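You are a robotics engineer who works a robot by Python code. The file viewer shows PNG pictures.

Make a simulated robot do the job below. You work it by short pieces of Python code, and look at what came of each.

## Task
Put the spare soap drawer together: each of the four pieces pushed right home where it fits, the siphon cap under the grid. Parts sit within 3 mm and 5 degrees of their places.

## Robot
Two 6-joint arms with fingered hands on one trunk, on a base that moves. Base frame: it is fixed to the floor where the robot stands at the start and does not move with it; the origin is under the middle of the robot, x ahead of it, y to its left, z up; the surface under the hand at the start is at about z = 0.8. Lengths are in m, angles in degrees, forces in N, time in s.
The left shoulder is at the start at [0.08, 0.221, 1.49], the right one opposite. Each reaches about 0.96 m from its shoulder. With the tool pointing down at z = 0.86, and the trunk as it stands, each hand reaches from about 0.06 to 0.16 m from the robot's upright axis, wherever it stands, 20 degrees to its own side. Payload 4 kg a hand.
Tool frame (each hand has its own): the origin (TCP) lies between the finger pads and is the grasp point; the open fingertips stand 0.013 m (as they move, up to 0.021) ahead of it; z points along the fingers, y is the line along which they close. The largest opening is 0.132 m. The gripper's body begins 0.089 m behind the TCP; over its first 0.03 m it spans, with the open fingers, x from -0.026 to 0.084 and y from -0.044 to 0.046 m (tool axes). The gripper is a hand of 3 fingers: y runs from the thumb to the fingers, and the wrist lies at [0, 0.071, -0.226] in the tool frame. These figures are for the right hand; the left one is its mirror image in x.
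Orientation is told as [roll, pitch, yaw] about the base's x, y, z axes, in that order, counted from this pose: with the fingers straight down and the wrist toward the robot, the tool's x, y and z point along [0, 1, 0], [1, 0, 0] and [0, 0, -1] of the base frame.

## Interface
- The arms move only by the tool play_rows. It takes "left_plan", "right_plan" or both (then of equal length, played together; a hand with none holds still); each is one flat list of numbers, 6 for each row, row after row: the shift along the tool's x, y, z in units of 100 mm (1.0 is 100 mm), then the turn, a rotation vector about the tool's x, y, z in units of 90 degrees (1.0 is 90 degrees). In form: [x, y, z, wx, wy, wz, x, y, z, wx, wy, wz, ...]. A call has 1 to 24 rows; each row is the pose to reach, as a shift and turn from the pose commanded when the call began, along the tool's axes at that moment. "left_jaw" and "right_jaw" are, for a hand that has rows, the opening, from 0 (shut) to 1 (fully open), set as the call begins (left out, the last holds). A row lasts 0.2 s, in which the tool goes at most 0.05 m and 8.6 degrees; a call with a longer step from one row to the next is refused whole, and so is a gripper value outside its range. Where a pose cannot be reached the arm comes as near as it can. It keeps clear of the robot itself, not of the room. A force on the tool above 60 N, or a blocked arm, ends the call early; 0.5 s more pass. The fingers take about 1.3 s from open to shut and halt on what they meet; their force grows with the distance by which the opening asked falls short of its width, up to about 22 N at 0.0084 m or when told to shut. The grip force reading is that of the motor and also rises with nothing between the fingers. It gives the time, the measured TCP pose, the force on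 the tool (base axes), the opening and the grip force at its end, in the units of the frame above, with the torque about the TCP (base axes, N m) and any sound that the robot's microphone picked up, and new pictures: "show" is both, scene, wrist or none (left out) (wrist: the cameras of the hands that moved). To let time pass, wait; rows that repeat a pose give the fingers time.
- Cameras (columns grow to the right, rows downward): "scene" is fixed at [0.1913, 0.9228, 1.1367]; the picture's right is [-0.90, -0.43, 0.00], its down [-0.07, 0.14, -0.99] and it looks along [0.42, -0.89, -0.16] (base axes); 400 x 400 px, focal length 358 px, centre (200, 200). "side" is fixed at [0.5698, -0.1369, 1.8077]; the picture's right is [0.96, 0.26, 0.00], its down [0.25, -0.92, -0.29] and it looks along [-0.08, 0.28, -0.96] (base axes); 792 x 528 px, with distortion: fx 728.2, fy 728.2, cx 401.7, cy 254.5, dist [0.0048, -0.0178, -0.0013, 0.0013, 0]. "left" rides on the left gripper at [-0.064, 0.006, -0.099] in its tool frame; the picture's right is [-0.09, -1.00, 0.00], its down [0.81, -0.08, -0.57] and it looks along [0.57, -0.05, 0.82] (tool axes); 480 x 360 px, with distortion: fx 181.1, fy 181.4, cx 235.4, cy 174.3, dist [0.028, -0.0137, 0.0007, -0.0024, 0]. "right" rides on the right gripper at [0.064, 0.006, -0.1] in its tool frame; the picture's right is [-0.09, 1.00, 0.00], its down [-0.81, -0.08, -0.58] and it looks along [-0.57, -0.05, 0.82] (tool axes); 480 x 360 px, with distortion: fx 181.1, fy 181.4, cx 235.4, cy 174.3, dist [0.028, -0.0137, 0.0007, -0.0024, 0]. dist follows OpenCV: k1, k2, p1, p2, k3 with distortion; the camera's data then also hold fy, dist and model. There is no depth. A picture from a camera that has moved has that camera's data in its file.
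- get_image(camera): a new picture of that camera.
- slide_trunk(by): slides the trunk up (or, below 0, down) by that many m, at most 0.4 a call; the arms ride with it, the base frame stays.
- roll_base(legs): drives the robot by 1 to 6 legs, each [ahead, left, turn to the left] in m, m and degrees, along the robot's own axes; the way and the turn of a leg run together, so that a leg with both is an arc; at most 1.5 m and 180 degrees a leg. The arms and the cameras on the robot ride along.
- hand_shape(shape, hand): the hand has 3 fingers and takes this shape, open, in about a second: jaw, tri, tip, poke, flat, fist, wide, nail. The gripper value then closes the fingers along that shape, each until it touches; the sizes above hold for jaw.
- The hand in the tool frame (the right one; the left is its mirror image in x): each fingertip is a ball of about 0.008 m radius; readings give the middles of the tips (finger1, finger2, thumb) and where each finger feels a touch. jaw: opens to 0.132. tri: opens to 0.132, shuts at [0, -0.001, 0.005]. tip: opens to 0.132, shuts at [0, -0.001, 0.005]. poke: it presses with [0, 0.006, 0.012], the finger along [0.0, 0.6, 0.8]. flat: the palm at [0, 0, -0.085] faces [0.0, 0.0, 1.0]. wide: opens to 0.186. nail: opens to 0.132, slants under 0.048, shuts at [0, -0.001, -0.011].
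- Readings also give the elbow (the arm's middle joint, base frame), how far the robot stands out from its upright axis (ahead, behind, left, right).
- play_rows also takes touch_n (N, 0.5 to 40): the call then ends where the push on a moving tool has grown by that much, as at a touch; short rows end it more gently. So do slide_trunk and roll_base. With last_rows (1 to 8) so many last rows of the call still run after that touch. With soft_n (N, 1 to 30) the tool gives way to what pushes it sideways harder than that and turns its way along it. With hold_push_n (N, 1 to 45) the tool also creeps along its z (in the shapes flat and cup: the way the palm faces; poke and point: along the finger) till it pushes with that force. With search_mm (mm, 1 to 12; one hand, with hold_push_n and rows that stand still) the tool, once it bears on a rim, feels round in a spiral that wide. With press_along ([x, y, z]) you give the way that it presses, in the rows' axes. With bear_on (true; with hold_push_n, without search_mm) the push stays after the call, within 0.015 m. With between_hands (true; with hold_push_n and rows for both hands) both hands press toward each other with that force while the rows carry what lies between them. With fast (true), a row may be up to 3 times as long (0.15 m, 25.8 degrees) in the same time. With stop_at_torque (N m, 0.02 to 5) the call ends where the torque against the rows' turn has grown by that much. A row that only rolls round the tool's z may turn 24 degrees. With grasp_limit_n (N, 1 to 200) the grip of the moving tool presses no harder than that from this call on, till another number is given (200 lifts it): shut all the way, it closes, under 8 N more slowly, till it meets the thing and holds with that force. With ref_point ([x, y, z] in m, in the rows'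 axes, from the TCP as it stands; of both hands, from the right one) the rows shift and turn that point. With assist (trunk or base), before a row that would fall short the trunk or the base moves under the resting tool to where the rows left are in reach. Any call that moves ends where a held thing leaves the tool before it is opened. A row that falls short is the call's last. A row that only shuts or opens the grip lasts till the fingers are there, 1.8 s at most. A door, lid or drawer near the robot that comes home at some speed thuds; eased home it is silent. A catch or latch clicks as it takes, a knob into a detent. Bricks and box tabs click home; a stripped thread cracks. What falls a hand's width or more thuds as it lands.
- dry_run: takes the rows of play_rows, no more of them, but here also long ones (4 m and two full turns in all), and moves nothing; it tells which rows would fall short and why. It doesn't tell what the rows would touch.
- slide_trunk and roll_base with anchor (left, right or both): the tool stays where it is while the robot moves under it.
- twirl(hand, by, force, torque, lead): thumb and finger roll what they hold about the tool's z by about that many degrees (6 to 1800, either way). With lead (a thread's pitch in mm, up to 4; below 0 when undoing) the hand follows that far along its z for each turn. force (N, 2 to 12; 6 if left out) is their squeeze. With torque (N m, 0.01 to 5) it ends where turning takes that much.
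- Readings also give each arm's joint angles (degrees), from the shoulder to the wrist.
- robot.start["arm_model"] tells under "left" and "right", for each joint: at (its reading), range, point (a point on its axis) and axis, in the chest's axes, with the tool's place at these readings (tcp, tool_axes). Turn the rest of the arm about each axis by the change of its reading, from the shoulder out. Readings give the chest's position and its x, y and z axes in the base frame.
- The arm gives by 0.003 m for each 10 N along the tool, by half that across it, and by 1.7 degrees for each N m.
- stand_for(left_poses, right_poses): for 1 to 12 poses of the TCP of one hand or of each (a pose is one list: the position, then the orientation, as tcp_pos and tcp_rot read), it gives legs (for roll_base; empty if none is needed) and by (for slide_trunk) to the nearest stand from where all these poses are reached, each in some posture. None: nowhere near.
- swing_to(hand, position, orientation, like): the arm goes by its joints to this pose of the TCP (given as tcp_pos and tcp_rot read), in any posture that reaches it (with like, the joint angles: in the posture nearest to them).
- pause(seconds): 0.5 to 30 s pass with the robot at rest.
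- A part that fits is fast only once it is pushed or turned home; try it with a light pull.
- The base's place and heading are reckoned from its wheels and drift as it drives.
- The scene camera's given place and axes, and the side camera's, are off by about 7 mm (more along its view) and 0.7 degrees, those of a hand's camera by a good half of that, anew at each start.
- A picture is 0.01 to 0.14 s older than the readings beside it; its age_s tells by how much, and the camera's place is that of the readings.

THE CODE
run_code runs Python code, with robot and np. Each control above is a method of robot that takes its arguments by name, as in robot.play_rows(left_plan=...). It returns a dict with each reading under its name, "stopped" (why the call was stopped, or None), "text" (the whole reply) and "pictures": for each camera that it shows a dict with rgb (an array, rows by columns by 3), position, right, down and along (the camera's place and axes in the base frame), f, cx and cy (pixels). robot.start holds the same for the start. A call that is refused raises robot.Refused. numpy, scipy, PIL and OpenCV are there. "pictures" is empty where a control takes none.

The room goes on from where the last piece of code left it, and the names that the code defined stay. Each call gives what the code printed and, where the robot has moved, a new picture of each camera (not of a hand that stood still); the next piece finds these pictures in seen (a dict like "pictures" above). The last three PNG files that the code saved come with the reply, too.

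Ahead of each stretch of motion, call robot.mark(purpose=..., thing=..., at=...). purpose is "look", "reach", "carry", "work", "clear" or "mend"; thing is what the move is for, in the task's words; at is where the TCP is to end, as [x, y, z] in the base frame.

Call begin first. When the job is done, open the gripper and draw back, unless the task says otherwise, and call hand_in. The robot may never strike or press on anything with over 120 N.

Request:
begin()

```text
The code runs in /workdir/runs/start0.
time_s: 0.0
left_tcp_pos: [0.7287, 0.2216, 1.0199]
left_tcp_rot: [0.0, -28.6, -0.1]
left_wrist_force: [-0.4, -0.4, -0.8]
left_moment: [0.0, 0.02, 0.04]
left_finger_gap: 0.1321
left_gripper_force: 0.1
left_shape: jaw
left_fingertips: [[-0.012, 0.0747, 0.0049], [0.0121, 0.0741, 0.0049], [-0.0002, -0.0754, 0.0045]]
left_joint angles: [0.0, 37.0, 0.0, 66.2, 0.0, -114.4, 0.0]
left_elbow: [0.3351, 0.221, 1.2136]
right_tcp_pos: [0.6776, -0.0824, 1.0168]
right_tcp_rot: [0.0, 0.1, 0.1]
right_wrist_force: [-0.1, -0.4, -0.4]
right_moment: [0.0, 0.01, -0.03]
right_finger_gap: 0.1318
right_gripper_force: 0.1
right_shape: jaw
right_fingertips: [[0.0121, 0.0738, 0.0054], [-0.0124, 0.074, 0.0051], [-0.0002, -0.0747, 0.0043]]
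right_joint angles: [-11.7, 64.9, 0.0, 11.1, 8.3, -115.0, 12.6]
right_elbow: [0.4278, -0.1476, 1.365]
trunk travel left (down, up): [-0.742, 0.098]
robot x, y, heading: [0.0, -0.0, -0.2]
stands out: [0.81, 0.29, 0.293, 0.305]
chest position: [0.0062, 0.0004, 1.4897]
chest axes: [[1.0, 0.0, -0.004], [0.0, 1.0, -0.0004], [0.004, 0.0004, 1.0]]
at 0 s; pictures: scene, right, left, side
```

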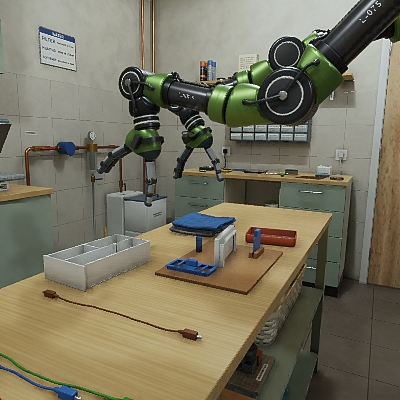

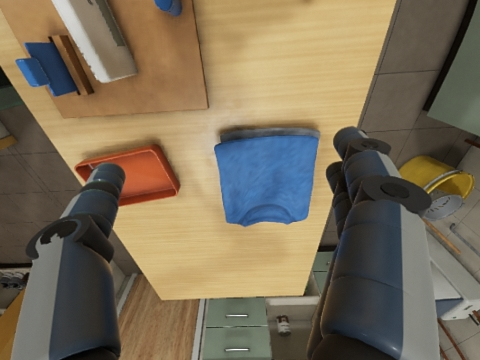

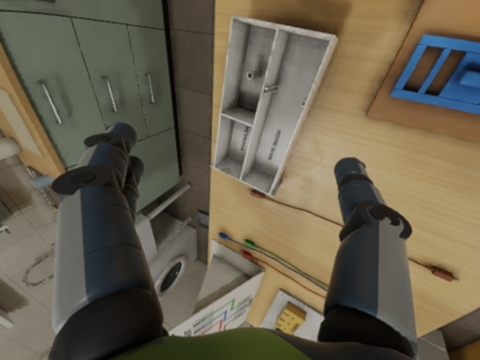

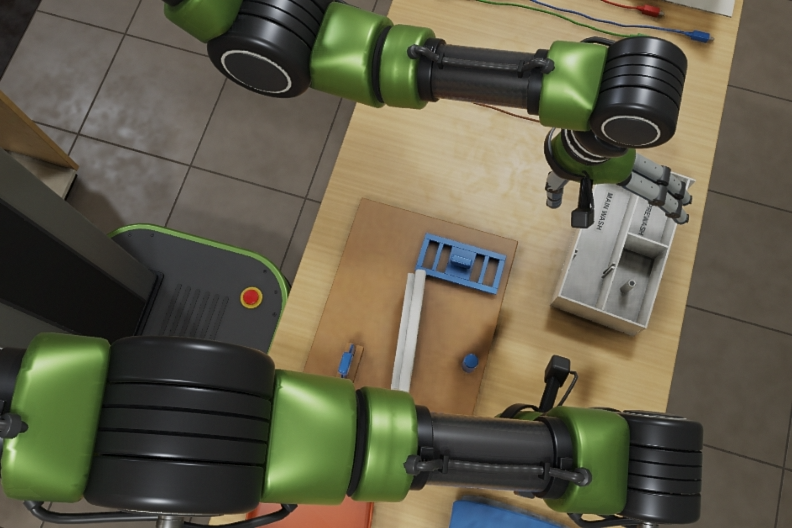

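```python
from PIL import Image
import cv2, os
print(os.getcwd())
S=robot.start
print(S.keys())
P=S['pictures']
for k,v in P.items():
    print(k,{a:(b if a!='rgb' else b.shape) for a,b in v.items()})
print(S['arm_model'])
def crop(p,box,s,name):
    im=Image.fromarray(p['rgb'] if isinstance(p,dict) else p).crop(box)
    im=im.resize((int(im.width*s),int(im.height*s)),Image.BICUBIC); im.save(name); return name
crop(P['side'],(530,150,710,350),5,'a.png')
crop(P['side'],(300,190,530,430),4.5,'b.png')
crop(P['scene'],(30,200,310,310),5,'c.png')
```

```text
/workdir/runs/start0
dict_keys(['stopped', 'text', 'time_s', 'left_tcp_pos', 'left_tcp_rot', 'left_wrist_force', 'left_moment', 'left_finger_gap', 'left_gripper_force', 'left_shape', 'left_fingertips', 'left_joint angles', 'left_elbow', 'right_tcp_pos', 'right_tcp_rot', 'right_wrist_force', 'right_moment', 'right_finger_gap', 'right_gripper_force', 'right_shape', 'right_fingertips', 'right_joint angles', 'right_elbow', 'trunk travel left (down, up)', 'robot x, y, heading', 'stands out', 'chest position', 'chest axes', 'pictures', 'arm_model'])
scene {'position': array([0.1913, 0.9228, 1.1367]), 'right': array([-0.9026, -0.4305,  0.    ]), 'down': array([-0.0689,  0.1445, -0.9871]), 'along': array([ 0.425 , -0.8909, -0.1601]), 'f': 357.8, 'cx': 200.0, 'cy': 200.0, 'age_s': 0.065, 'rgb': (400, 400, 3)}
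right {'position': array([ 0.6843, -0.0182,  1.1156]), 'right': array([ 0.9957, -0.0932, -0.0011]), 'down': array([-0.0756, -0.8145,  0.5752]), 'along': array([-0.0545, -0.5726, -0.8181]), 'f': 181.1, 'cx': 235.4, 'cy': 174.3, 'fy': 181.4, 'dist': array([ 0.028 , -0.0137,  0.0007, -0.0024,  0.    ]), 'model': 'radial', 'age_s': 0.082, 'rgb': (360, 480, 3)}
left {'position': array([0.6858, 0.1567, 1.1099]), 'right': array([-0.8748, -0.0943, -0.4753]), 'down': array([-0.3421,  0.8148,  0.4679]), 'along': array([ 0.3433,  0.5719, -0.745 ]), 'f': 181.1, 'cx': 235.4, 'cy': 174.3, 'fy': 181.4, 'dist': array([ 0.028 , -0.0137,  0.0007, -0.0024,  0.    ]), 'model': 'radial', 'age_s': 0.09, 'rgb': (360, 480, 3)}
side {'position': array([ 0.5698, -0.1369,  1.8077]), 'right': array([0.9649, 0.2628, 0.    ]), 'down': array([ 0.2516, -0.9239, -0.2882]), 'along': array([-0.0757,  0.2781, -0.9576]), 'f': 728.2, 'cx': 401.7, 'cy': 254.5, 'fy': 728.2, 'dist': array([ 0.0048, -0.0178, -0.0013,  0.0013,  0.    ]), 'model': 'radial', 'age_s': 0.069, 'rgb': (528, 792, 3)}
{'left': {'at': [0.0, 36.99, 0.0, 66.23, -0.02, -114.4, -0.05], 'range': [[-107.0, 107.0], [-66.0, 124.0], [0.0, 0.0], [2.0, 147.0], [-164.0, 164.0], [-115.0, 115.0], [-172.0, 172.0]], 'point': [[0.0737, 0.2202, 0.1041], [0.0741, 0.2202, 0.0005], [0.1421, 0.2202, -0.0891], [0.3311, 0.2203, -0.2751], [0.4464, 0.2203, -0.2866], [0.6726, 0.2203, -0.2325], [0.6593, 0.2203, -0.3013]], 'axis': [[-0.004, -0.0004, 1.0], [0.0, -1.0, -0.0004], [0.0, 0.0, 0.0], [0.0, -1.0, -0.0004], [-0.9726, 0.0001, -0.2325], [0.0, -1.0, -0.0008], [0.1901, -0.0008, 0.9818]], 'slides': [False, False, False, False, False, False, False], 'tcp': [0.7203, 0.2204, -0.4641], 'tool_axes': [[0.0007, 1.0, 0.0006], [0.8742, -0.001, 0.4855], [0.4855, 0.0002, -0.8742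]]}, 'right': {'at': [-11.74, 64.93, 0.0, 11.06, 8.27, -115.04, 12.58], 'range': [[-107.0, 107.0], [-66.0, 124.0], [0.0, 0.0], [2.0, 147.0], [-164.0, 164.0], [-115.0, 115.0], [-172.0, 172.0]], 'point': [[0.0737, -0.2215, 0.104], [0.0741, -0.2215, 0.0003], [0.174, -0.2007, -0.0469], [0.4229, -0.1491, -0.1227], [0.5181, -0.1293, -0.1857], [0.7393, -0.0834, -0.2411], [0.6946, -0.0834, -0.295]], 'axis': [[0.004, 0.0004, -1.0], [0.2034, -0.9791, 0.0004], [0.0, 0.0, 0.0], [0.2034, -0.9791, 0.0004], [0.9509, 0.1975, -0.2383], [0.1678, -0.9759, -0.1393], [-0.6381, 0.0002, -0.77]], 'slides': [False, False, False, False, False, False, False], 'tcp': [0.6699, -0.0833, -0.4671], 'tool_axes': [[0.0, 1.0, 0.0003], [1.0, 0.0, 0.0062], [0.0062, 0.0003, -1.0]]}}
at 0 s; pictures: a.png, b.png, c.png
```

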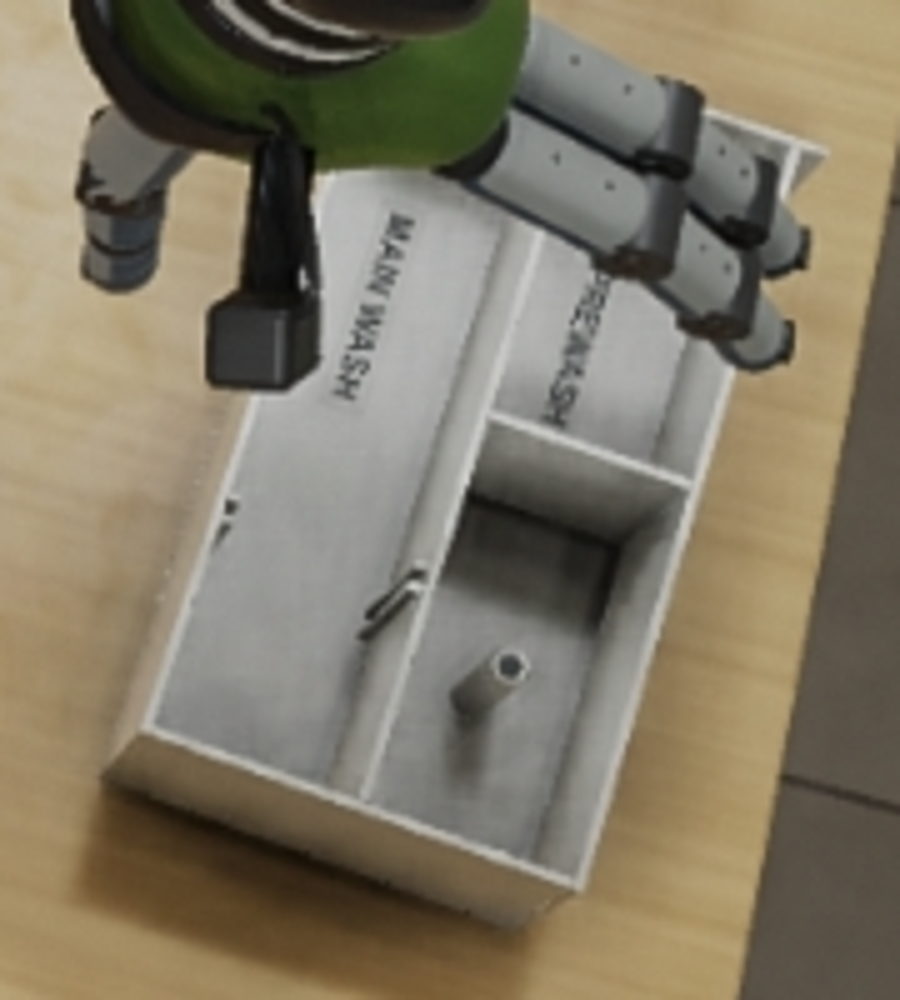

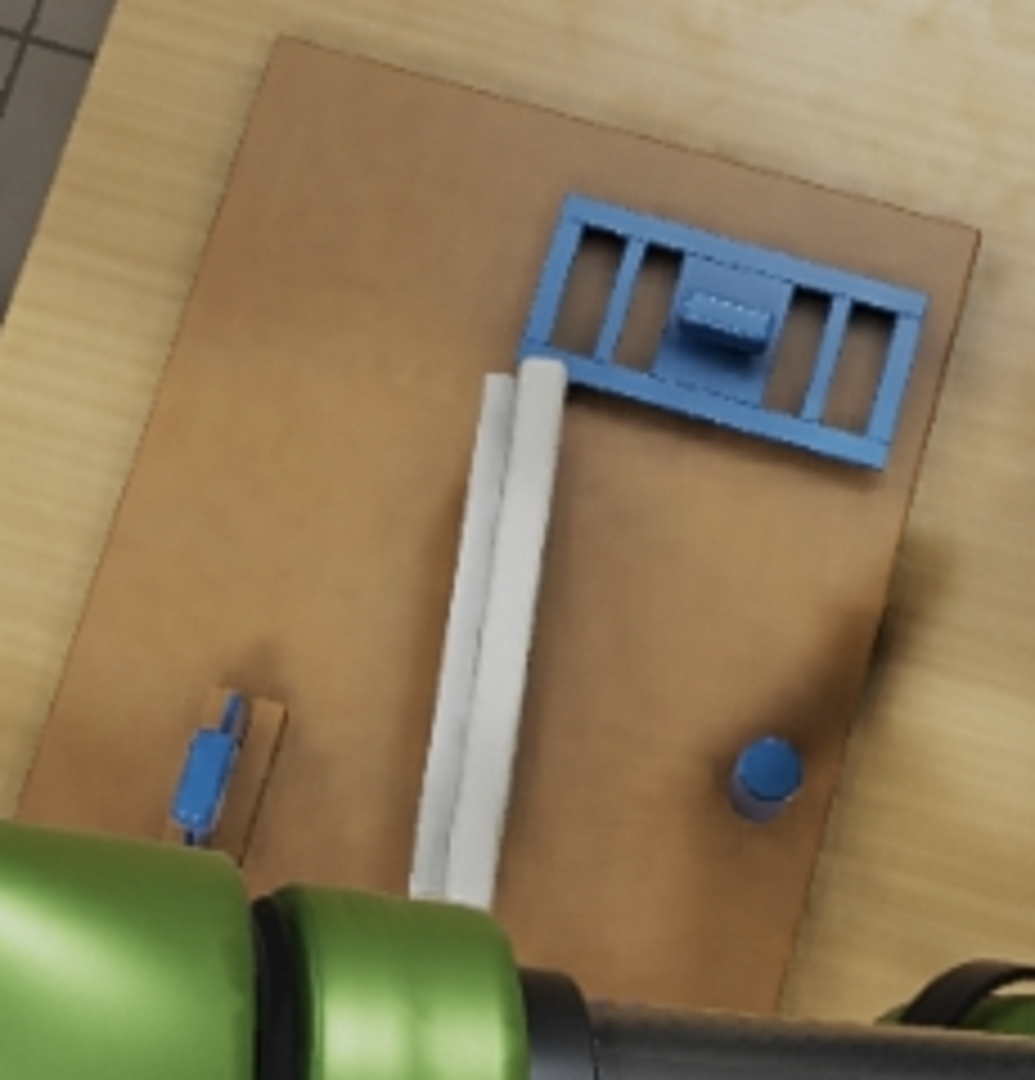

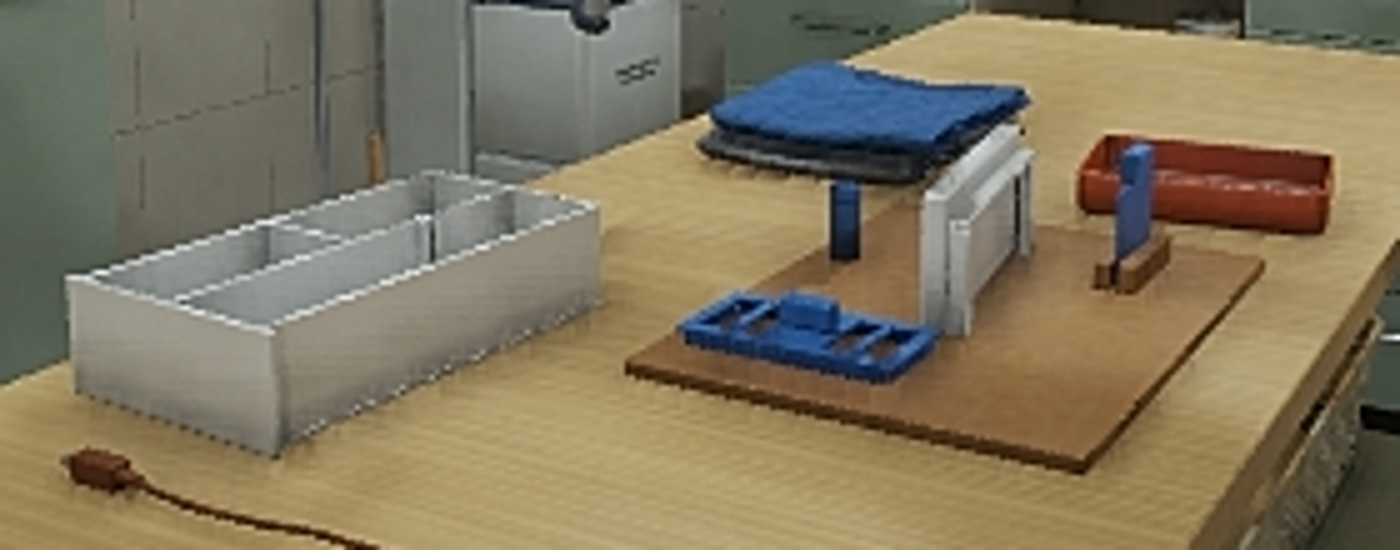

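```python
def avg(cam,n=6):
    ps=[]
    for i in range(n):
        r=robot.get_image(camera=cam)
        p=r['pictures'][cam] if 'pictures' in r else r
        ps.append(p)
    q=dict(ps[-1]); q['rgb']=np.mean([p['rgb'].astype(float) for p in ps],0).round().astype(np.uint8)
    return q
A0={c:avg(c) for c in ['side','scene','left','right']}
crop(A0['left'],(200,0,350,210),5,'a.png')
crop(A0['right'],(0,0,220,140),5,'b.png')
crop(A0['left'],(360,10,480,150),6,'c.png')
```

```text
at 0 s; pictures: a.png, b.png, c.png
```

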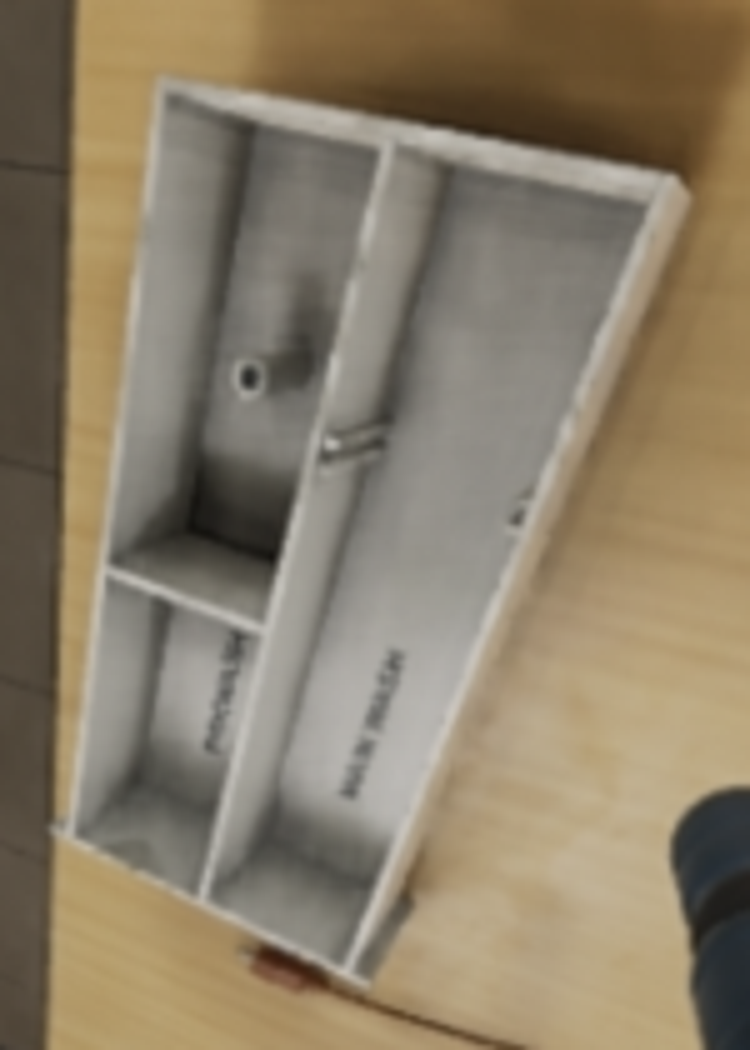

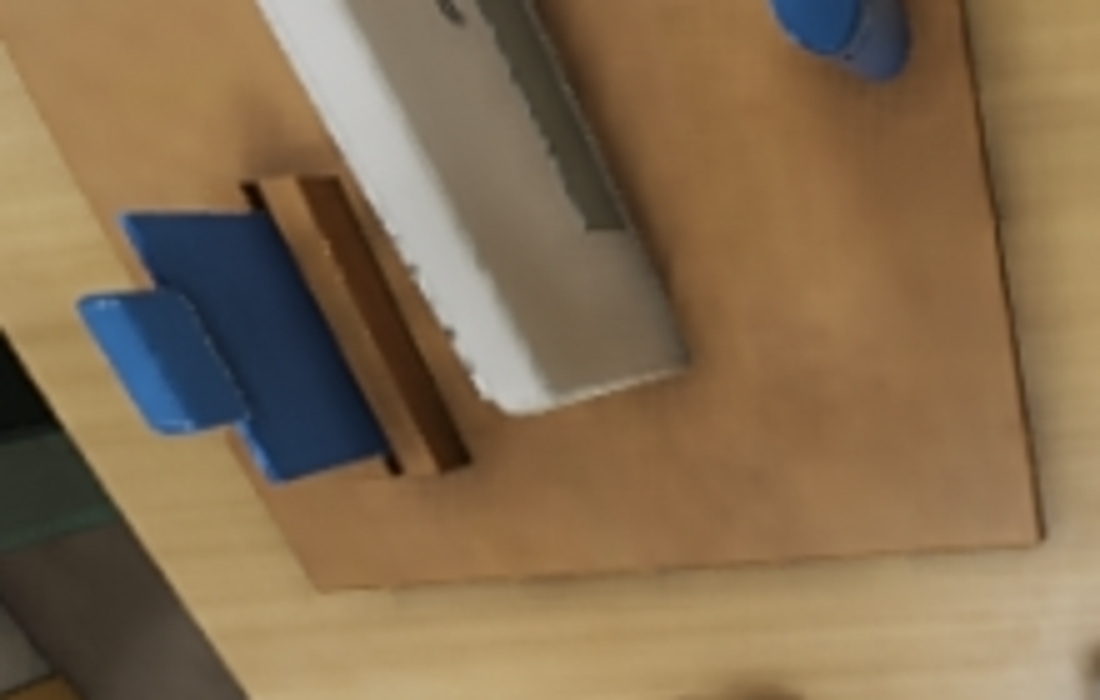

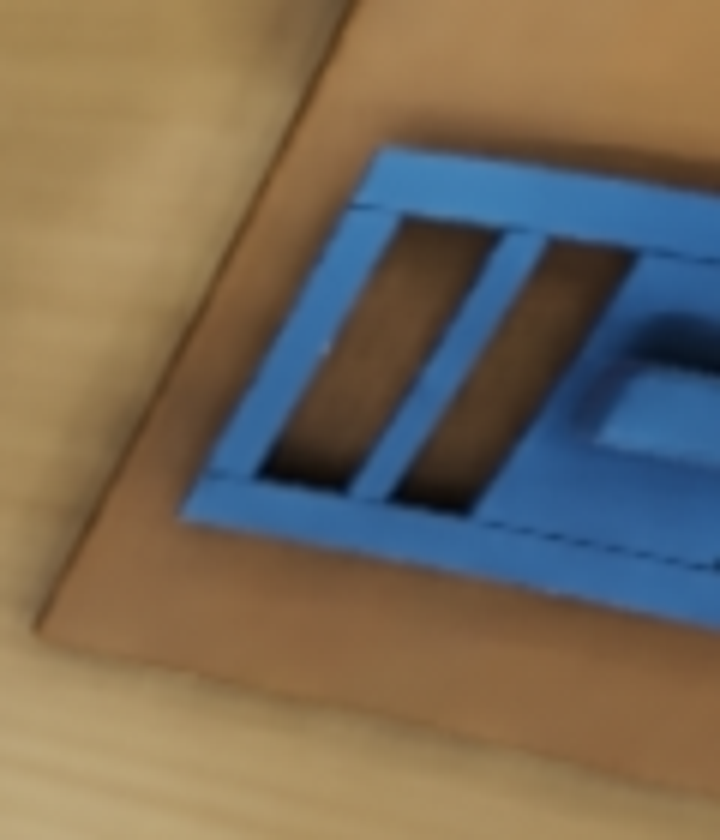

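```python
from scipy.spatial.transform import Rotation as Rot
from scipy.optimize import least_squares
from PIL import ImageDraw
def Kd(p):
    K=np.array([[p['f'],0,p['cx']],[0,p.get('fy',p['f']),p['cy']],[0,0,1.]])
    return K,np.array(p.get('dist',np.zeros(5)),float)
def camR(p):
    R=np.array([p['right'],p['down'],p['along']],float).T
    u,_,vt=np.linalg.svd(R); return u@vt
def proj(p,X):
    X=np.atleast_2d(np.array(X,float)); K,d=Kd(p)
    Xc=(X-p['position'])@camR(p)
    x=Xc[:,0]/Xc[:,2]; y=Xc[:,1]/Xc[:,2]; r2=x*x+y*y
    k=1+d[0]*r2+d[1]*r2*r2+d[4]*r2**3
    xd=x*k+2*d[2]*x*y+d[3]*(r2+2*x*x); yd=y*k+d[2]*(r2+2*y*y)+2*d[3]*x*y
    return np.c_[K[0,0]*xd+K[0,2],K[1,1]*yd+K[1,2]]
def ray(p,uv):
    K,d=Kd(p)
    n=cv2.undistortPointsIter(np.array(uv,float).reshape(1,1,2),K,d,None,None,(3,50,1e-9)).ravel()
    v=camR(p)@np.array([n[0],n[1],1.]); return v/np.linalg.norm(v)
def onz(p,uv,z):
    v=ray(p,uv); return p['position']+v*(z-p['position'][2])/v[2]
def tri(obs):
    A=np.zeros((3,3));b=np.zeros(3)
    for p,uv in obs:
        v=ray(p,uv);M=np.eye(3)-np.outer(v,v);A+=M;b+=M@p['position']
    X=np.linalg.solve(A,b)
    return X,[np.round(proj(p,X)[0]-uv,1) for p,uv in obs]
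def gcrop(p,box,s,name,step=10,pts=None,lines=None,gain=1.0):
    # pixel coords: continuous, pixel i spans [i,i+1)
    a=p['rgb'] if isinstance(p,dict) else p
    if gain!=1: a=np.clip(a.astype(float)*gain,0,255).astype(np.uint8)
    im=Image.fromarray(a).crop(box)
    im=im.resize((int(im.width*s),int(im.height*s)),Image.BICUBIC)
    d=ImageDraw.Draw(im)
    if step:
        for x in range((box[0]//step+1)*step,box[2],step):
            X=(x-box[0])*s; d.line([(X,0),(X,8)],fill=(255,255,0)); d.text((X+2,8),str(x),fill=(255,255,0))
        for y in range((box[1]//step+1)*step,box[3],step):
            Y=(y-box[1])*s; d.line([(0,Y),(8,Y)],fill=(255,255,0)); d.text((10,Y-5),str(y),fill=(255,255,0))
    if pts is not None:
        for u,v in pts:
            X=(u-box[0])*s;Y=(v-box[1])*s; d.ellipse([X-2,Y-2,X+2,Y+2],outline=(255,0,0))
    if lines is not None:
        for L in lines:
            d.line([((u-box[0])*s,(v-box[1])*s) for u,v in L],fill=(255,0,0),width=1)
    im.save(name)
np.set_printoptions(precision=4,suppress=True,linewidth=160)
def c2p(box,s): return lambda x,y:(box[0]+x/s,box[1]+y/s)
sd=c2p((530,150),5); lf=c2p((200,0),5); sc=c2p((30,200),5); sb=c2p((300,190),4.5); rt=c2p((0,0),5); lg=c2p((360,10),6)
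Sd,Sc,L0,R0=A0['side'],A0['scene'],A0['left'],A0['right']
print('near-back top',tri([(Sd,sd(147,728)),(L0,lf(673,175)),(Sc,sc(600,208))]))
print('far-back top',tri([(Sd,sd(583,888)),(L0,lf(160,78)),(Sc,sc(430,172))]))
print('far flange top',tri([(Sd,sd(826,152)),(L0,lf(52,828)),(Sc,sc(66,277))]))
print('near flange top',tri([(L0,lf(368,985)),(Sc,sc(273,333))]))
print('near flange bot',tri([(L0,lf(413,905)),(Sc,sc(277,455))]))
print('near back bot',tri([(Sd,sd(103,777)),(L0,lf(690,195)),(Sc,sc(600,303))]))
print('pipe',tri([(Sd,sd(510,666)),(L0,lf(249,377))]))
print('cross far',tri([(Sd,sd(692,486)),(L0,lf(106,570))]))
print('cross mid',tri([(Sd,sd(492,411)),(L0,lf(266,629))]))
print('board far+y',tri([(Sd,sb(980,230)),(L0,lg(36,628)),(Sc,sc(626,365))]))
print('board near+y',tri([(Sd,sb(282,35)),(Sc,sc(1084,462))]))
print('grid c',tri([(Sd,sb(928,296)),(L0,lg(181,518)),(Sc,sc(680,328))]))
print('grid c',tri([(Sd,sb(884,467)),(L0,lg(381,147)),(Sc,sc(735,292))]))
print('cap top',tri([(Sd,sb(772,766)),(Sc,sc(846,182))]))
print('tab top',tri([(Sd,sb(203,777)),(Sc,sc(1137,147)),(R0,rt(138,365))]))
```

```text
near-back top (array([0.7112, 0.138 , 0.8711]), [array([ 0.3, -2.1]), array([-2.8, -1.9]), array([1.2, 0.4])])
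far-back top (array([0.8296, 0.1274, 0.8717]), [array([ 0.8, -3.4]), array([-5.5, -2.6]), array([2.2, 1.5])])
far flange top (array([0.861 , 0.3503, 0.8682]), [array([ 1.1, -2.5]), array([-4.3,  0.8]), array([3.9, 2.8])])
near flange top (array([0.7266, 0.3626, 0.8693]), [array([-3.7,  1.4]), array([2.9, 1.4])])
near flange bot (array([0.7272, 0.3627, 0.8142]), [array([-3.5,  1.2]), array([3.1, 1.2])])
near back bot (array([0.7114, 0.1374, 0.8174]), [array([ 1.1, -2.4]), array([-2.5, -1.7]), array([1.7, 0.5])])
pipe (array([0.8105, 0.1903, 0.8294]), [array([-0.4,  0.2]), array([-0.4,  0.3])])
cross far (array([0.8472, 0.251 , 0.8439]), [array([ 0.3, -0.6]), array([ 0.2, -0.5])])
cross mid (array([0.7934, 0.2635, 0.8272]), [array([-0.1,  0.3]), array([-0.1,  0.2])])
board far+y (array([0.6472, 0.2136, 0.8197]), [array([ 1.1, -0.4]), array([-1.9,  0.5]), array([1.5, 0.1])])
board near+y (array([0.4143, 0.2195, 0.816 ]), [array([ 0.3, -0. ]), array([0.2, 0. ])])
grid c (array([0.6348, 0.1855, 0.8314]), [array([ 0.8, -1.4]), array([-0.8, -1.2]), array([0.9, 0.1])])
grid c (array([0.6345, 0.1287, 0.8327]), [array([ 1.3, -1.6]), array([-0.6, -1.9]), array([1. , 0.2])])
cap top (array([0.6214, 0.0227, 0.8688]), [array([ 1.3, -0.2]), array([0.6, 0.1])])
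tab top (array([ 0.4657, -0.0245,  0.8959]), [array([ 0. , -2.3]), array([-0. , -0.1]), array([2.9, 2.7])])
at 0 s; pictures: none, as the robot has not moved
```

```python
AM=S['arm_model']
B0=np.array([[0,1,0],[1,0,0],[0,0,-1.]]).T
def rpy2R(r): return Rot.from_euler('xyz',r,degrees=True).as_matrix()@B0
def R2rpy(R): return Rot.from_matrix(R@B0.T).as_euler('xyz',degrees=True)
print(rpy2R(S['left_tcp_rot']).T)
CH0=np.array(S['chest position']); CA0=np.array(S['chest axes']).T
IDX=[0,1,3,4,5,6]
def fk(h,q,ch=CH0,full=False):
    m=AM[h]; R=np.eye(3); t=np.zeros(3); pts=[]
    for i in range(7):
        a=np.array(m['axis'][i]); p=np.array(m['point'][i])
        pts.append(ch+CA0@(R@p+t))
        if i==2: continue
        Ri=Rot.from_rotvec(a/np.linalg.norm(a)*np.radians(q[i]-m['at'][i])).as_matrix()
        t=R@(p-Ri@p)+t; R=R@Ri
    pos=ch+CA0@(R@np.array(m['tcp'])+t); Rt=CA0@R@np.array(m['tool_axes']).T
    return (pos,Rt,pts) if full else (pos,Rt)
def ik(h,pos,R,q0,ch=CH0):
    m=AM[h]; lo=np.array([m['range'][i][0] for i in IDX]); hi=np.array([m['range'][i][1] for i in IDX])
    def f(x):
        q=np.zeros(7); q[IDX]=x; p,Rr=fk(h,q,ch)
        return np.r_[(p-pos)*1000,Rot.from_matrix(Rr@R.T).as_rotvec()*200]
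    x0=np.clip(np.array(q0)[IDX],lo+1e-3,hi-1e-3)
    s=least_squares(f,x0,bounds=(lo,hi),max_nfev=60)
    q=np.zeros(7); q[IDX]=s.x; return q,np.linalg.norm(s.fun)
tg={'cap':[0.62,0.02,0.87],'grid':[0.58,0.16,0.85],'panel':[0.53,0.03,0.88],'div':[0.465,-0.025,0.89],'pipe':[0.81,0.19,0.87],'slot':[0.755,0.21,0.88],'flange':[0.795,0.36,0.88]}
import time
t0=time.time()
for h in ['left','right']:
  for dz in [0,-0.15]:
    print(h,dz)
    for k,p in tg.items():
        out=[]
        for yaw in [-170,-135,-97,-45,0,45,83,135,173]:
            best=None
            for q5,q7 in [(0,-yaw*(1 if h=='left' else -1)),(0,yaw*(1 if h=='left' else -1))]:
                q,e=ik(h,np.array(p),rpy2R([0,0,yaw]),[0,40,0,40,q5,-80,q7],CH0+[0,0,dz])
                if best is None or e<best[1]: best=(q,e)
                if e<1: break
            out.append('%d:%s'%(yaw,'ok' if best[1]<1 else '%.0f'%best[1]))
        print('  ',k,out)
print(time.time()-t0)
```

```text
[[ 0.0017  1.      0.    ]
 [ 0.878  -0.0015  0.4787]
 [ 0.4787 -0.0008 -0.878 ]]
left 0
   cap ['-170:ok', '-135:ok', '-97:ok', '-45:21', '0:22', '45:3', '83:ok', '135:ok', '173:ok']
   grid ['-170:ok', '-135:ok', '-97:ok', '-45:ok', '0:ok', '45:ok', '83:ok', '135:ok', '173:15']
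   panel ['-170:ok', '-135:ok', '-97:ok', '-45:21', '0:21', '45:ok', '83:ok', '135:ok', '173:ok']
   div ['-170:ok', '-135:ok', '-97:ok', '-45:48', '0:37', '45:ok', '83:ok', '135:ok', '173:ok']
   pipe ['-170:39', '-135:53', '-97:77', '-45:107', '0:116', '45:105', '83:83', '135:50', '173:39']
   slot ['-170:ok', '-135:11', '-97:37', '-45:68', '0:79', '45:68', '83:46', '135:10', '173:ok']
   flange ['-170:33', '-135:40', '-97:63', '-45:96', '0:111', '45:105', '83:87', '135:52', '173:35']
left -0.15
   cap ['-170:ok', '-135:ok', '-97:ok', '-45:21', '0:20', '45:10', '83:ok', '135:ok', '173:ok']
   grid ['-170:ok', '-135:ok', '-97:ok', '-45:64', '0:59', '45:56', '83:ok', '135:ok', '173:23']
   panel ['-170:ok', '-135:ok', '-97:28', '-45:83', '0:83', '45:41', '83:ok', '135:ok', '173:ok']
   div ['-170:ok', '-135:ok', '-97:59', '-45:114', '0:110', '45:31', '83:ok', '135:ok', '173:ok']
   pipe ['-170:ok', '-135:4', '-97:32', '-45:65', '0:76', '45:63', '83:38', '135:1', '173:3']
   slot ['-170:ok', '-135:ok', '-97:ok', '-45:28', '0:39', '45:27', '83:3', '135:ok', '173:1']
   flange ['-170:15', '-135:ok', '-97:18', '-45:55', '0:72', '45:66', '83:45', '135:6', '173:ok']
right 0
   cap ['-170:ok', '-135:ok', '-97:ok', '-45:9', '0:30', '45:30', '83:15', '135:ok', '173:ok']
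   grid ['-170:ok', '-135:ok', '-97:ok', '-45:30', '0:54', '45:61', '83:51', '135:19', '173:ok']
   panel ['-170:ok', '-135:ok', '-97:ok', '-45:ok', '0:ok', '45:5', '83:ok', '135:ok', '173:ok']
   div ['-170:ok', '-135:ok', '-97:ok', '-45:ok', '0:49', '45:63', '83:9', '135:ok', '173:ok']
   pipe ['-170:119', '-135:118', '-97:132', '-45:162', '0:182', '45:185', '83:173', '135:144', '173:124']
   slot ['-170:88', '-135:86', '-97:99', '-45:131', '0:153', '45:157', '83:146', '135:115', '173:94']
   flange ['-170:182', '-135:178', '-97:187', '-45:213', '0:234', '45:241', '83:232', '135:207', '173:188']
right -0.15
   cap ['-170:ok', '-135:ok', '-97:ok', '-45:ok', '0:12', '45:11', '83:11', '135:ok', '173:ok']
   grid ['-170:ok', '-135:ok', '-97:ok', '-45:ok', '0:9', '45:17', '83:5', '135:ok', '173:ok']
   panel ['-170:ok', '-135:ok', '-97:ok', '-45:21', '0:64', '45:64', '83:63', '135:ok', '173:ok']
   div ['-170:ok', '-135:ok', '-97:ok', '-45:47', '0:129', '45:131', '83:79', '135:ok', '173:ok']
   pipe ['-170:66', '-135:65', '-97:81', '-45:117', '0:140', '45:144', '83:130', '135:95', '173:72']
   slot ['-170:37', '-135:35', '-97:51', '-45:88', '0:113', '45:118', '83:105', '135:70', '173:45']
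   flange ['-170:129', '-135:124', '-97:135', '-45:167', '0:192', '45:200', '83:190', '135:159', '173:136']
24.31172013282776
at 0 s; pictures: none, as the robot has not moved
```

```python
for uv in [(252,297),(289,295),(289,280),(270,260),(240,243)]:
    print(uv,[onz(Sd,uv,z).round(3) for z in (0.0,0.15,0.25,0.35)])
print('table edge',[onz(Sd,uv,0.812).round(3) for uv in [(392,10),(350,120),(300,265),(272,345),(745,10),(700,210),(668,400)]])
gcrop(Sc,(190,190,350,400),5,'a.png',gain=1.5)
gcrop(Sc,(160,215,290,300),9,'b.png')
gcrop(Sd,(90,200,340,360),4,'c.png')
```

```text
(252, 297) [array([0.088, 0.179, 0.   ]), array([0.128, 0.152, 0.15 ]), array([0.155, 0.135, 0.25 ]), array([0.182, 0.117, 0.35 ])]
(289, 295) [array([0.178, 0.208, 0.   ]), array([0.21, 0.18, 0.15]), array([0.232, 0.161, 0.25 ]), array([0.254, 0.142, 0.35 ])]
(289, 280) [array([0.166, 0.246, 0.   ]), array([0.199, 0.214, 0.15 ]), array([0.222, 0.193, 0.25 ]), array([0.244, 0.172, 0.35 ])]
(270, 260) [array([0.102, 0.284, 0.   ]), array([0.141, 0.249, 0.15 ]), array([0.167, 0.226, 0.25 ]), array([0.193, 0.203, 0.35 ])]
(240, 243) [array([0.012, 0.307, 0.   ]), array([0.058, 0.271, 0.15 ]), array([0.089, 0.246, 0.25 ]), array([0.12 , 0.221, 0.35 ])]
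table edge [array([0.37 , 0.539, 0.812]), array([0.36 , 0.336, 0.812]), array([0.356, 0.099, 0.812]), array([ 0.353, -0.02 ,  0.812]), array([0.909, 0.685, 0.812]), array([0.891, 0.331, 0.812]), array([0.89 , 0.049, 0.812])]
at 0 s; pictures: a.png, b.png, c.png
```

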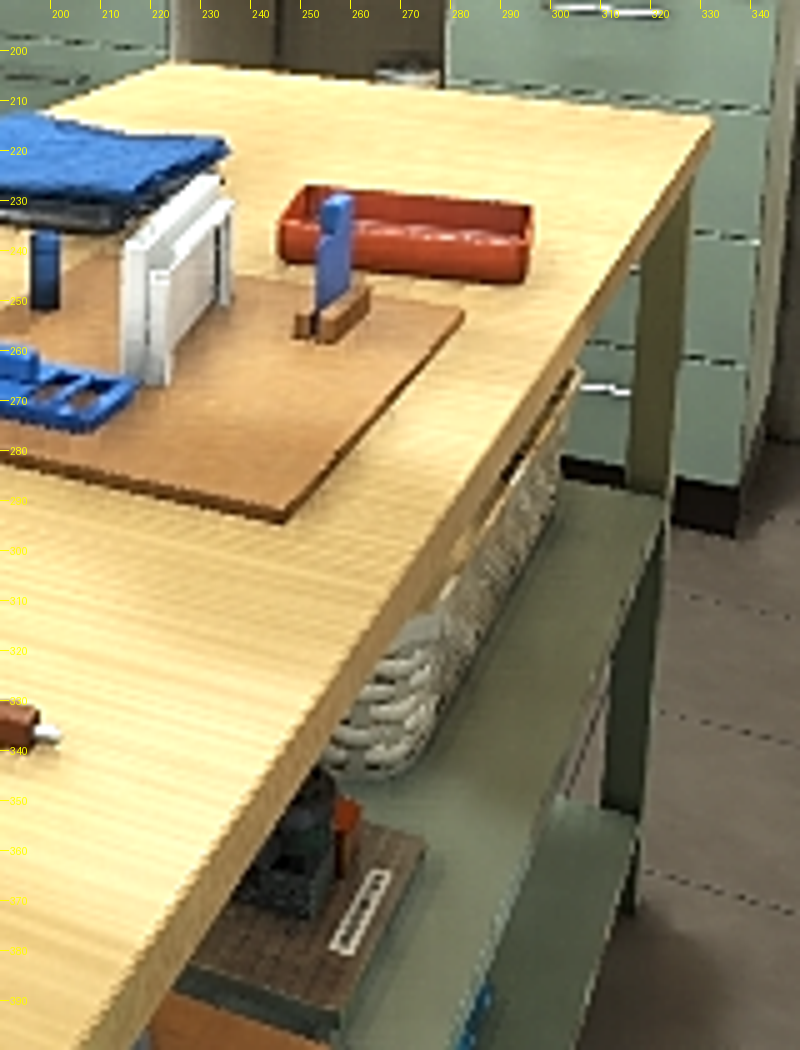

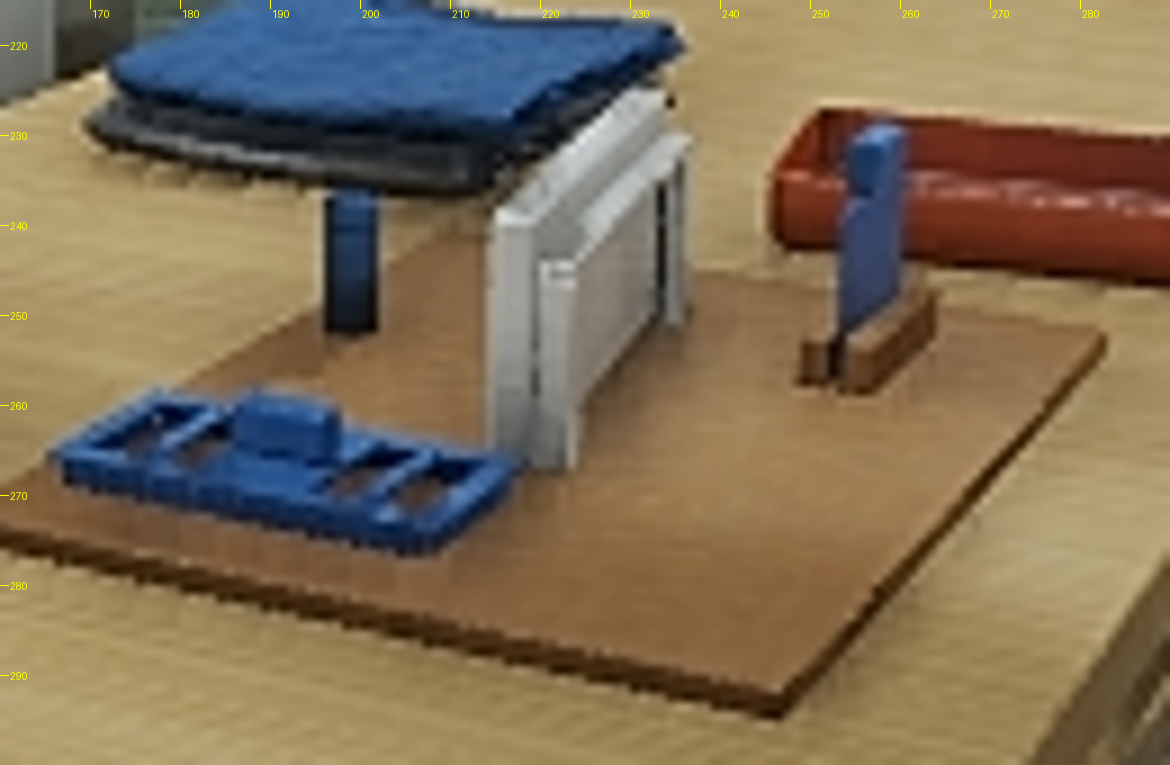

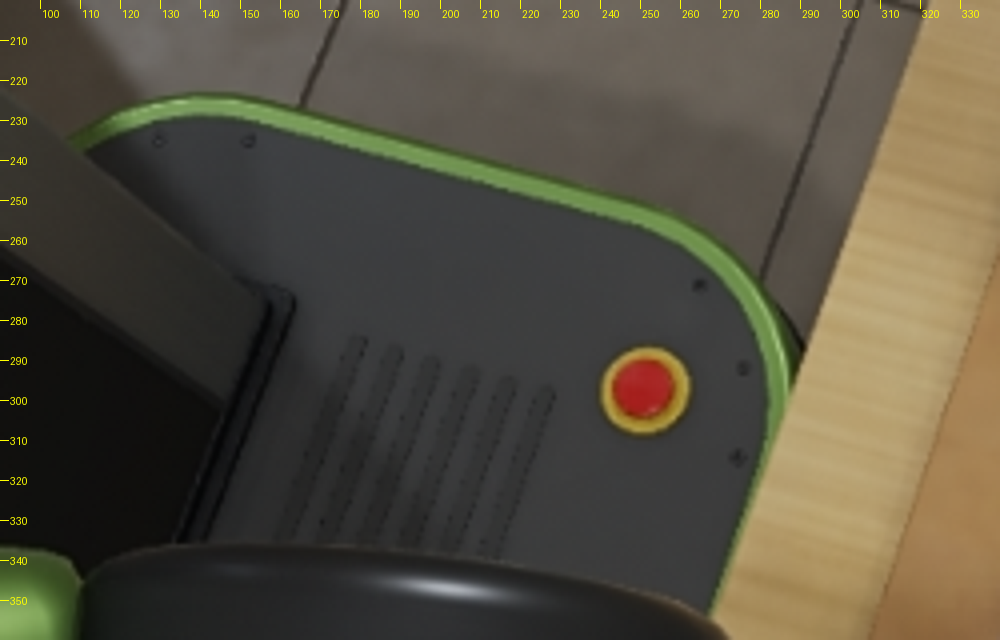

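```python
def unit(v): v=np.array(v,float); return v/np.linalg.norm(v)
def rotv(a,deg):
    a=unit(a); t=np.radians(deg); K=np.array([[0,-a[2],a[1]],[a[2],0,-a[0]],[-a[1],a[0],0]])
    return np.eye(3)+np.sin(t)*K+(1-np.cos(t))*K@K
def ang_about(a,u,v):
    u=u-a*(a@u); v=v-a*(a@v); return np.degrees(np.arctan2(a@np.cross(u,v),u@v))
def wrap(a): return (a+180)%360-180
def aik(h,pos,R,ch):
    m=AM[h]; ax=[unit(a) if np.any(a) else None for a in m['axis']]; pt=np.array(m['point']); at=m['at']
    T0=np.array(m['tool_axes']).T
    wt=T0.T@(pt[5]-np.array(m['tcp']))
    W=CA0.T@(pos+R@wt-ch); Rc=CA0.T@R
    d1=ang_about(ax[0],pt[5]-pt[1],W-pt[1]); R1=rotv(ax[0],d1)
    Wl=R1.T@(W-pt[1]); u=pt[3]-pt[1]; f=pt[5]-pt[3]; a,b=np.linalg.norm(u),np.linalg.norm(f); D=np.linalg.norm(Wl)
    if D>a+b: return [],a+b-D
    bend=np.degrees(np.arccos(np.clip((D*D-a*a-b*b)/(2*a*b),-1,1)))
    d4=bend-ang_about(ax[3],u,f); R4=rotv(ax[3],d4)
    d2=ang_about(ax[1],u+R4@f,Wl); R2=rotv(ax[1],d2)
    M=(R1@R2@R4).T@Rc@T0.T; v=M@ax[6]
    th=np.degrees(np.arccos(np.clip(ax[4]@v,-1,1))); th0=ang_about(ax[5],ax[4],ax[6])
    sols=[]
    for s in (1,-1):
        d6=s*th-th0; R6=rotv(ax[5],d6); d5=ang_about(ax[4],R6@ax[6],v); R5=rotv(ax[4],d5)
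        d7=ang_about(ax[6],ax[5],(R5@R6).T@M@ax[5])
        q=wrap(np.array(at)+[d1,d2,0,d4,d5,d6,d7])
        mg=min(min(q[i]-m['range'][i][0],m['range'][i][1]-q[i]) for i in IDX)
        sols.append((q,mg,ch+CA0@(pt[1]+R1@R2@u)))
    return sols,a+b-D
print(aik('left',np.array(S['left_tcp_pos']),rpy2R(S['left_tcp_rot']),CH0))
print(aik('right',np.array(S['right_tcp_pos'])-[0.003,0,0.003],rpy2R(S['right_tcp_rot']),CH0))
T={'cap':([0.62,0.02,0.865],[-135,-97,83,120]),'pipe':([0.815,0.185,0.865],[-97,83]),'grid':([0.58,0.16,0.845],[-90,90]),'gridP':([0.815,0.185,0.885],[173,-7]),
 'div':([0.465,-0.025,0.89],[180,0]),'slot':([0.755,0.21,0.88],[-97,83]),'panel':([0.53,0.03,0.88],[-172,8]),'flange':([0.795,0.365,0.88],[-97,83])}
for dy in [-0.1,0,0.1,0.2]:
  for dz in [-0.1,-0.17]:
    print('dy',dy,'dz',dz)
    s=''
    for k,(p,ys) in T.items():
        s+=' |'+k
        for y in ys:
            o=[]
            for up in (0,0.08):
                sols,slack=aik('left',np.array(p)+[0,0,up],rpy2R([0,0,y]),CH0+[0.07,dy,dz])
                sols=[x for x in sols if x[0][5]<0]
                o.append('%d'%sols[0][1] if sols else 'far%d'%(-slack*1000))
            s+=' %d:%s'%(y,'/'.join(o))
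    print(s)
```

```text
([(array([  0.1027,  37.8711,   0.    ,  64.2541, 179.9509, 113.5266, 179.7719]), np.float64(-15.950856446098442), array([0.3404, 0.2211, 1.2172])), (array([   0.1027,   37.8711,    0.    ,   64.2541,   -0.043 , -113.5216,   -0.2166]), np.float64(1.4784142417868082), array([0.3404, 0.2211, 1.2172]))], np.float64(0.07318047000906602))
([], np.float64(-0.0034904982813172003))
dy -0.1 dz -0.1
 |cap -135:27/17 -97:5/-3 83:11/2 120:32/21 |pipe -97:far0/25 83:far28/12 |grid -90:11/2 90:5/-3 |gridP 173:8/6 -7:far67/far42 |div 180:20/11 0:-32/-43 |slot -97:26/16 83:12/1 |panel -172:16/12 8:-30/-41 |flange -97:20/33 83:far57/far32
dy -0.1 dz -0.17
 |cap -135:18/8 -97:-2/-10 83:3/-4 120:22/12 |pipe -97:26/17 83:far2/7 |grid -90:3/-5 90:-2/-11 |gridP 173:6/4 -7:far45/far27 |div 180:12/5 0:-42/-50 |slot -97:17/9 83:3/-5 |panel -172:13/8 8:-40/-49 |flange -97:35/25 83:far35/far16
dy 0 dz -0.1
 |cap -135:22/13 -97:1/-7 83:19/10 120:33/27 |pipe -97:far7/21 83:far16/19 |grid -90:3/-5 90:13/3 |gridP 173:-2/-3 -7:far66/far41 |div 180:30/18 0:-25/-35 |slot -97:20/11 83:15/5 |panel -172:30/22 8:-24/-34 |flange -97:36/25 83:far23/12
dy 0 dz -0.17
 |cap -135:14/5 -97:-6/-13 83:11/2 120:28/18 |pipe -97:23/13 83:20/9 |grid -90:-4/-12 90:4/-4 |gridP 173:-3/-4 -7:far44/far26 |div 180:20/7 0:-34/-41 |slot -97:12/4 83:6/-1 |panel -172:23/11 8:-33/-41 |flange -97:26/17 83:15/1
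dy 0.1 dz -0.1
 |cap -135:21/11 -97:2/-7 83:28/18 120:24/20 |pipe -97:far28/far0 83:far18/25 |grid -90:-1/-10 90:21/11 |gridP 173:-1/-2 -7:far78/far53 |div 180:28/17 0:-17/-26 |slot -97:17/8 83:20/11 |panel -172:31/20 8:-16/-25 |flange -97:29/19 83:far0/9
dy 0.1 dz -0.17
 |cap -135:12/4 -97:-6/-14 83:19/10 120:20/16 |pipe -97:far3/12 83:25/15 |grid -90:-9/-17 90:13/3 |gridP 173:-2/-3 -7:far56/far39 |div 180:18/8 0:-25/-32 |slot -97:9/1 83:12/4 |panel -172:21/11 8:-24/-32 |flange -97:20/11 83:11/1
dy 0.2 dz -0.1
 |cap -135:24/13 -97:far2/-2 83:38/27 120:16/13 |pipe -97:far62/far35 83:far34/far6 |grid -90:-3/-13 90:30/20 |gridP 173:10/7 -7:far102/far78 |div 180:29/19 0:-6/-16 |slot -97:21/8 83:29/18 |panel -172:31/20 8:-5/-15 |flange -97:26/15 83:25/13
dy 0.2 dz -0.17
 |cap -135:14/6 -97:0/-10 83:29/19 120:13/10 |pipe -97:far38/far18 83:far9/25 |grid -90:-12/-20 90:21/11 |gridP 173:7/5 -7:far81/far64 |div 180:20/11 0:-15/-23 |slot -97:9/0 83:19/11 |panel -172:22/12 8:-14/-22 |flange -97:16/7 83:14/5
at 0 s; pictures: none, as the robot has not moved
```

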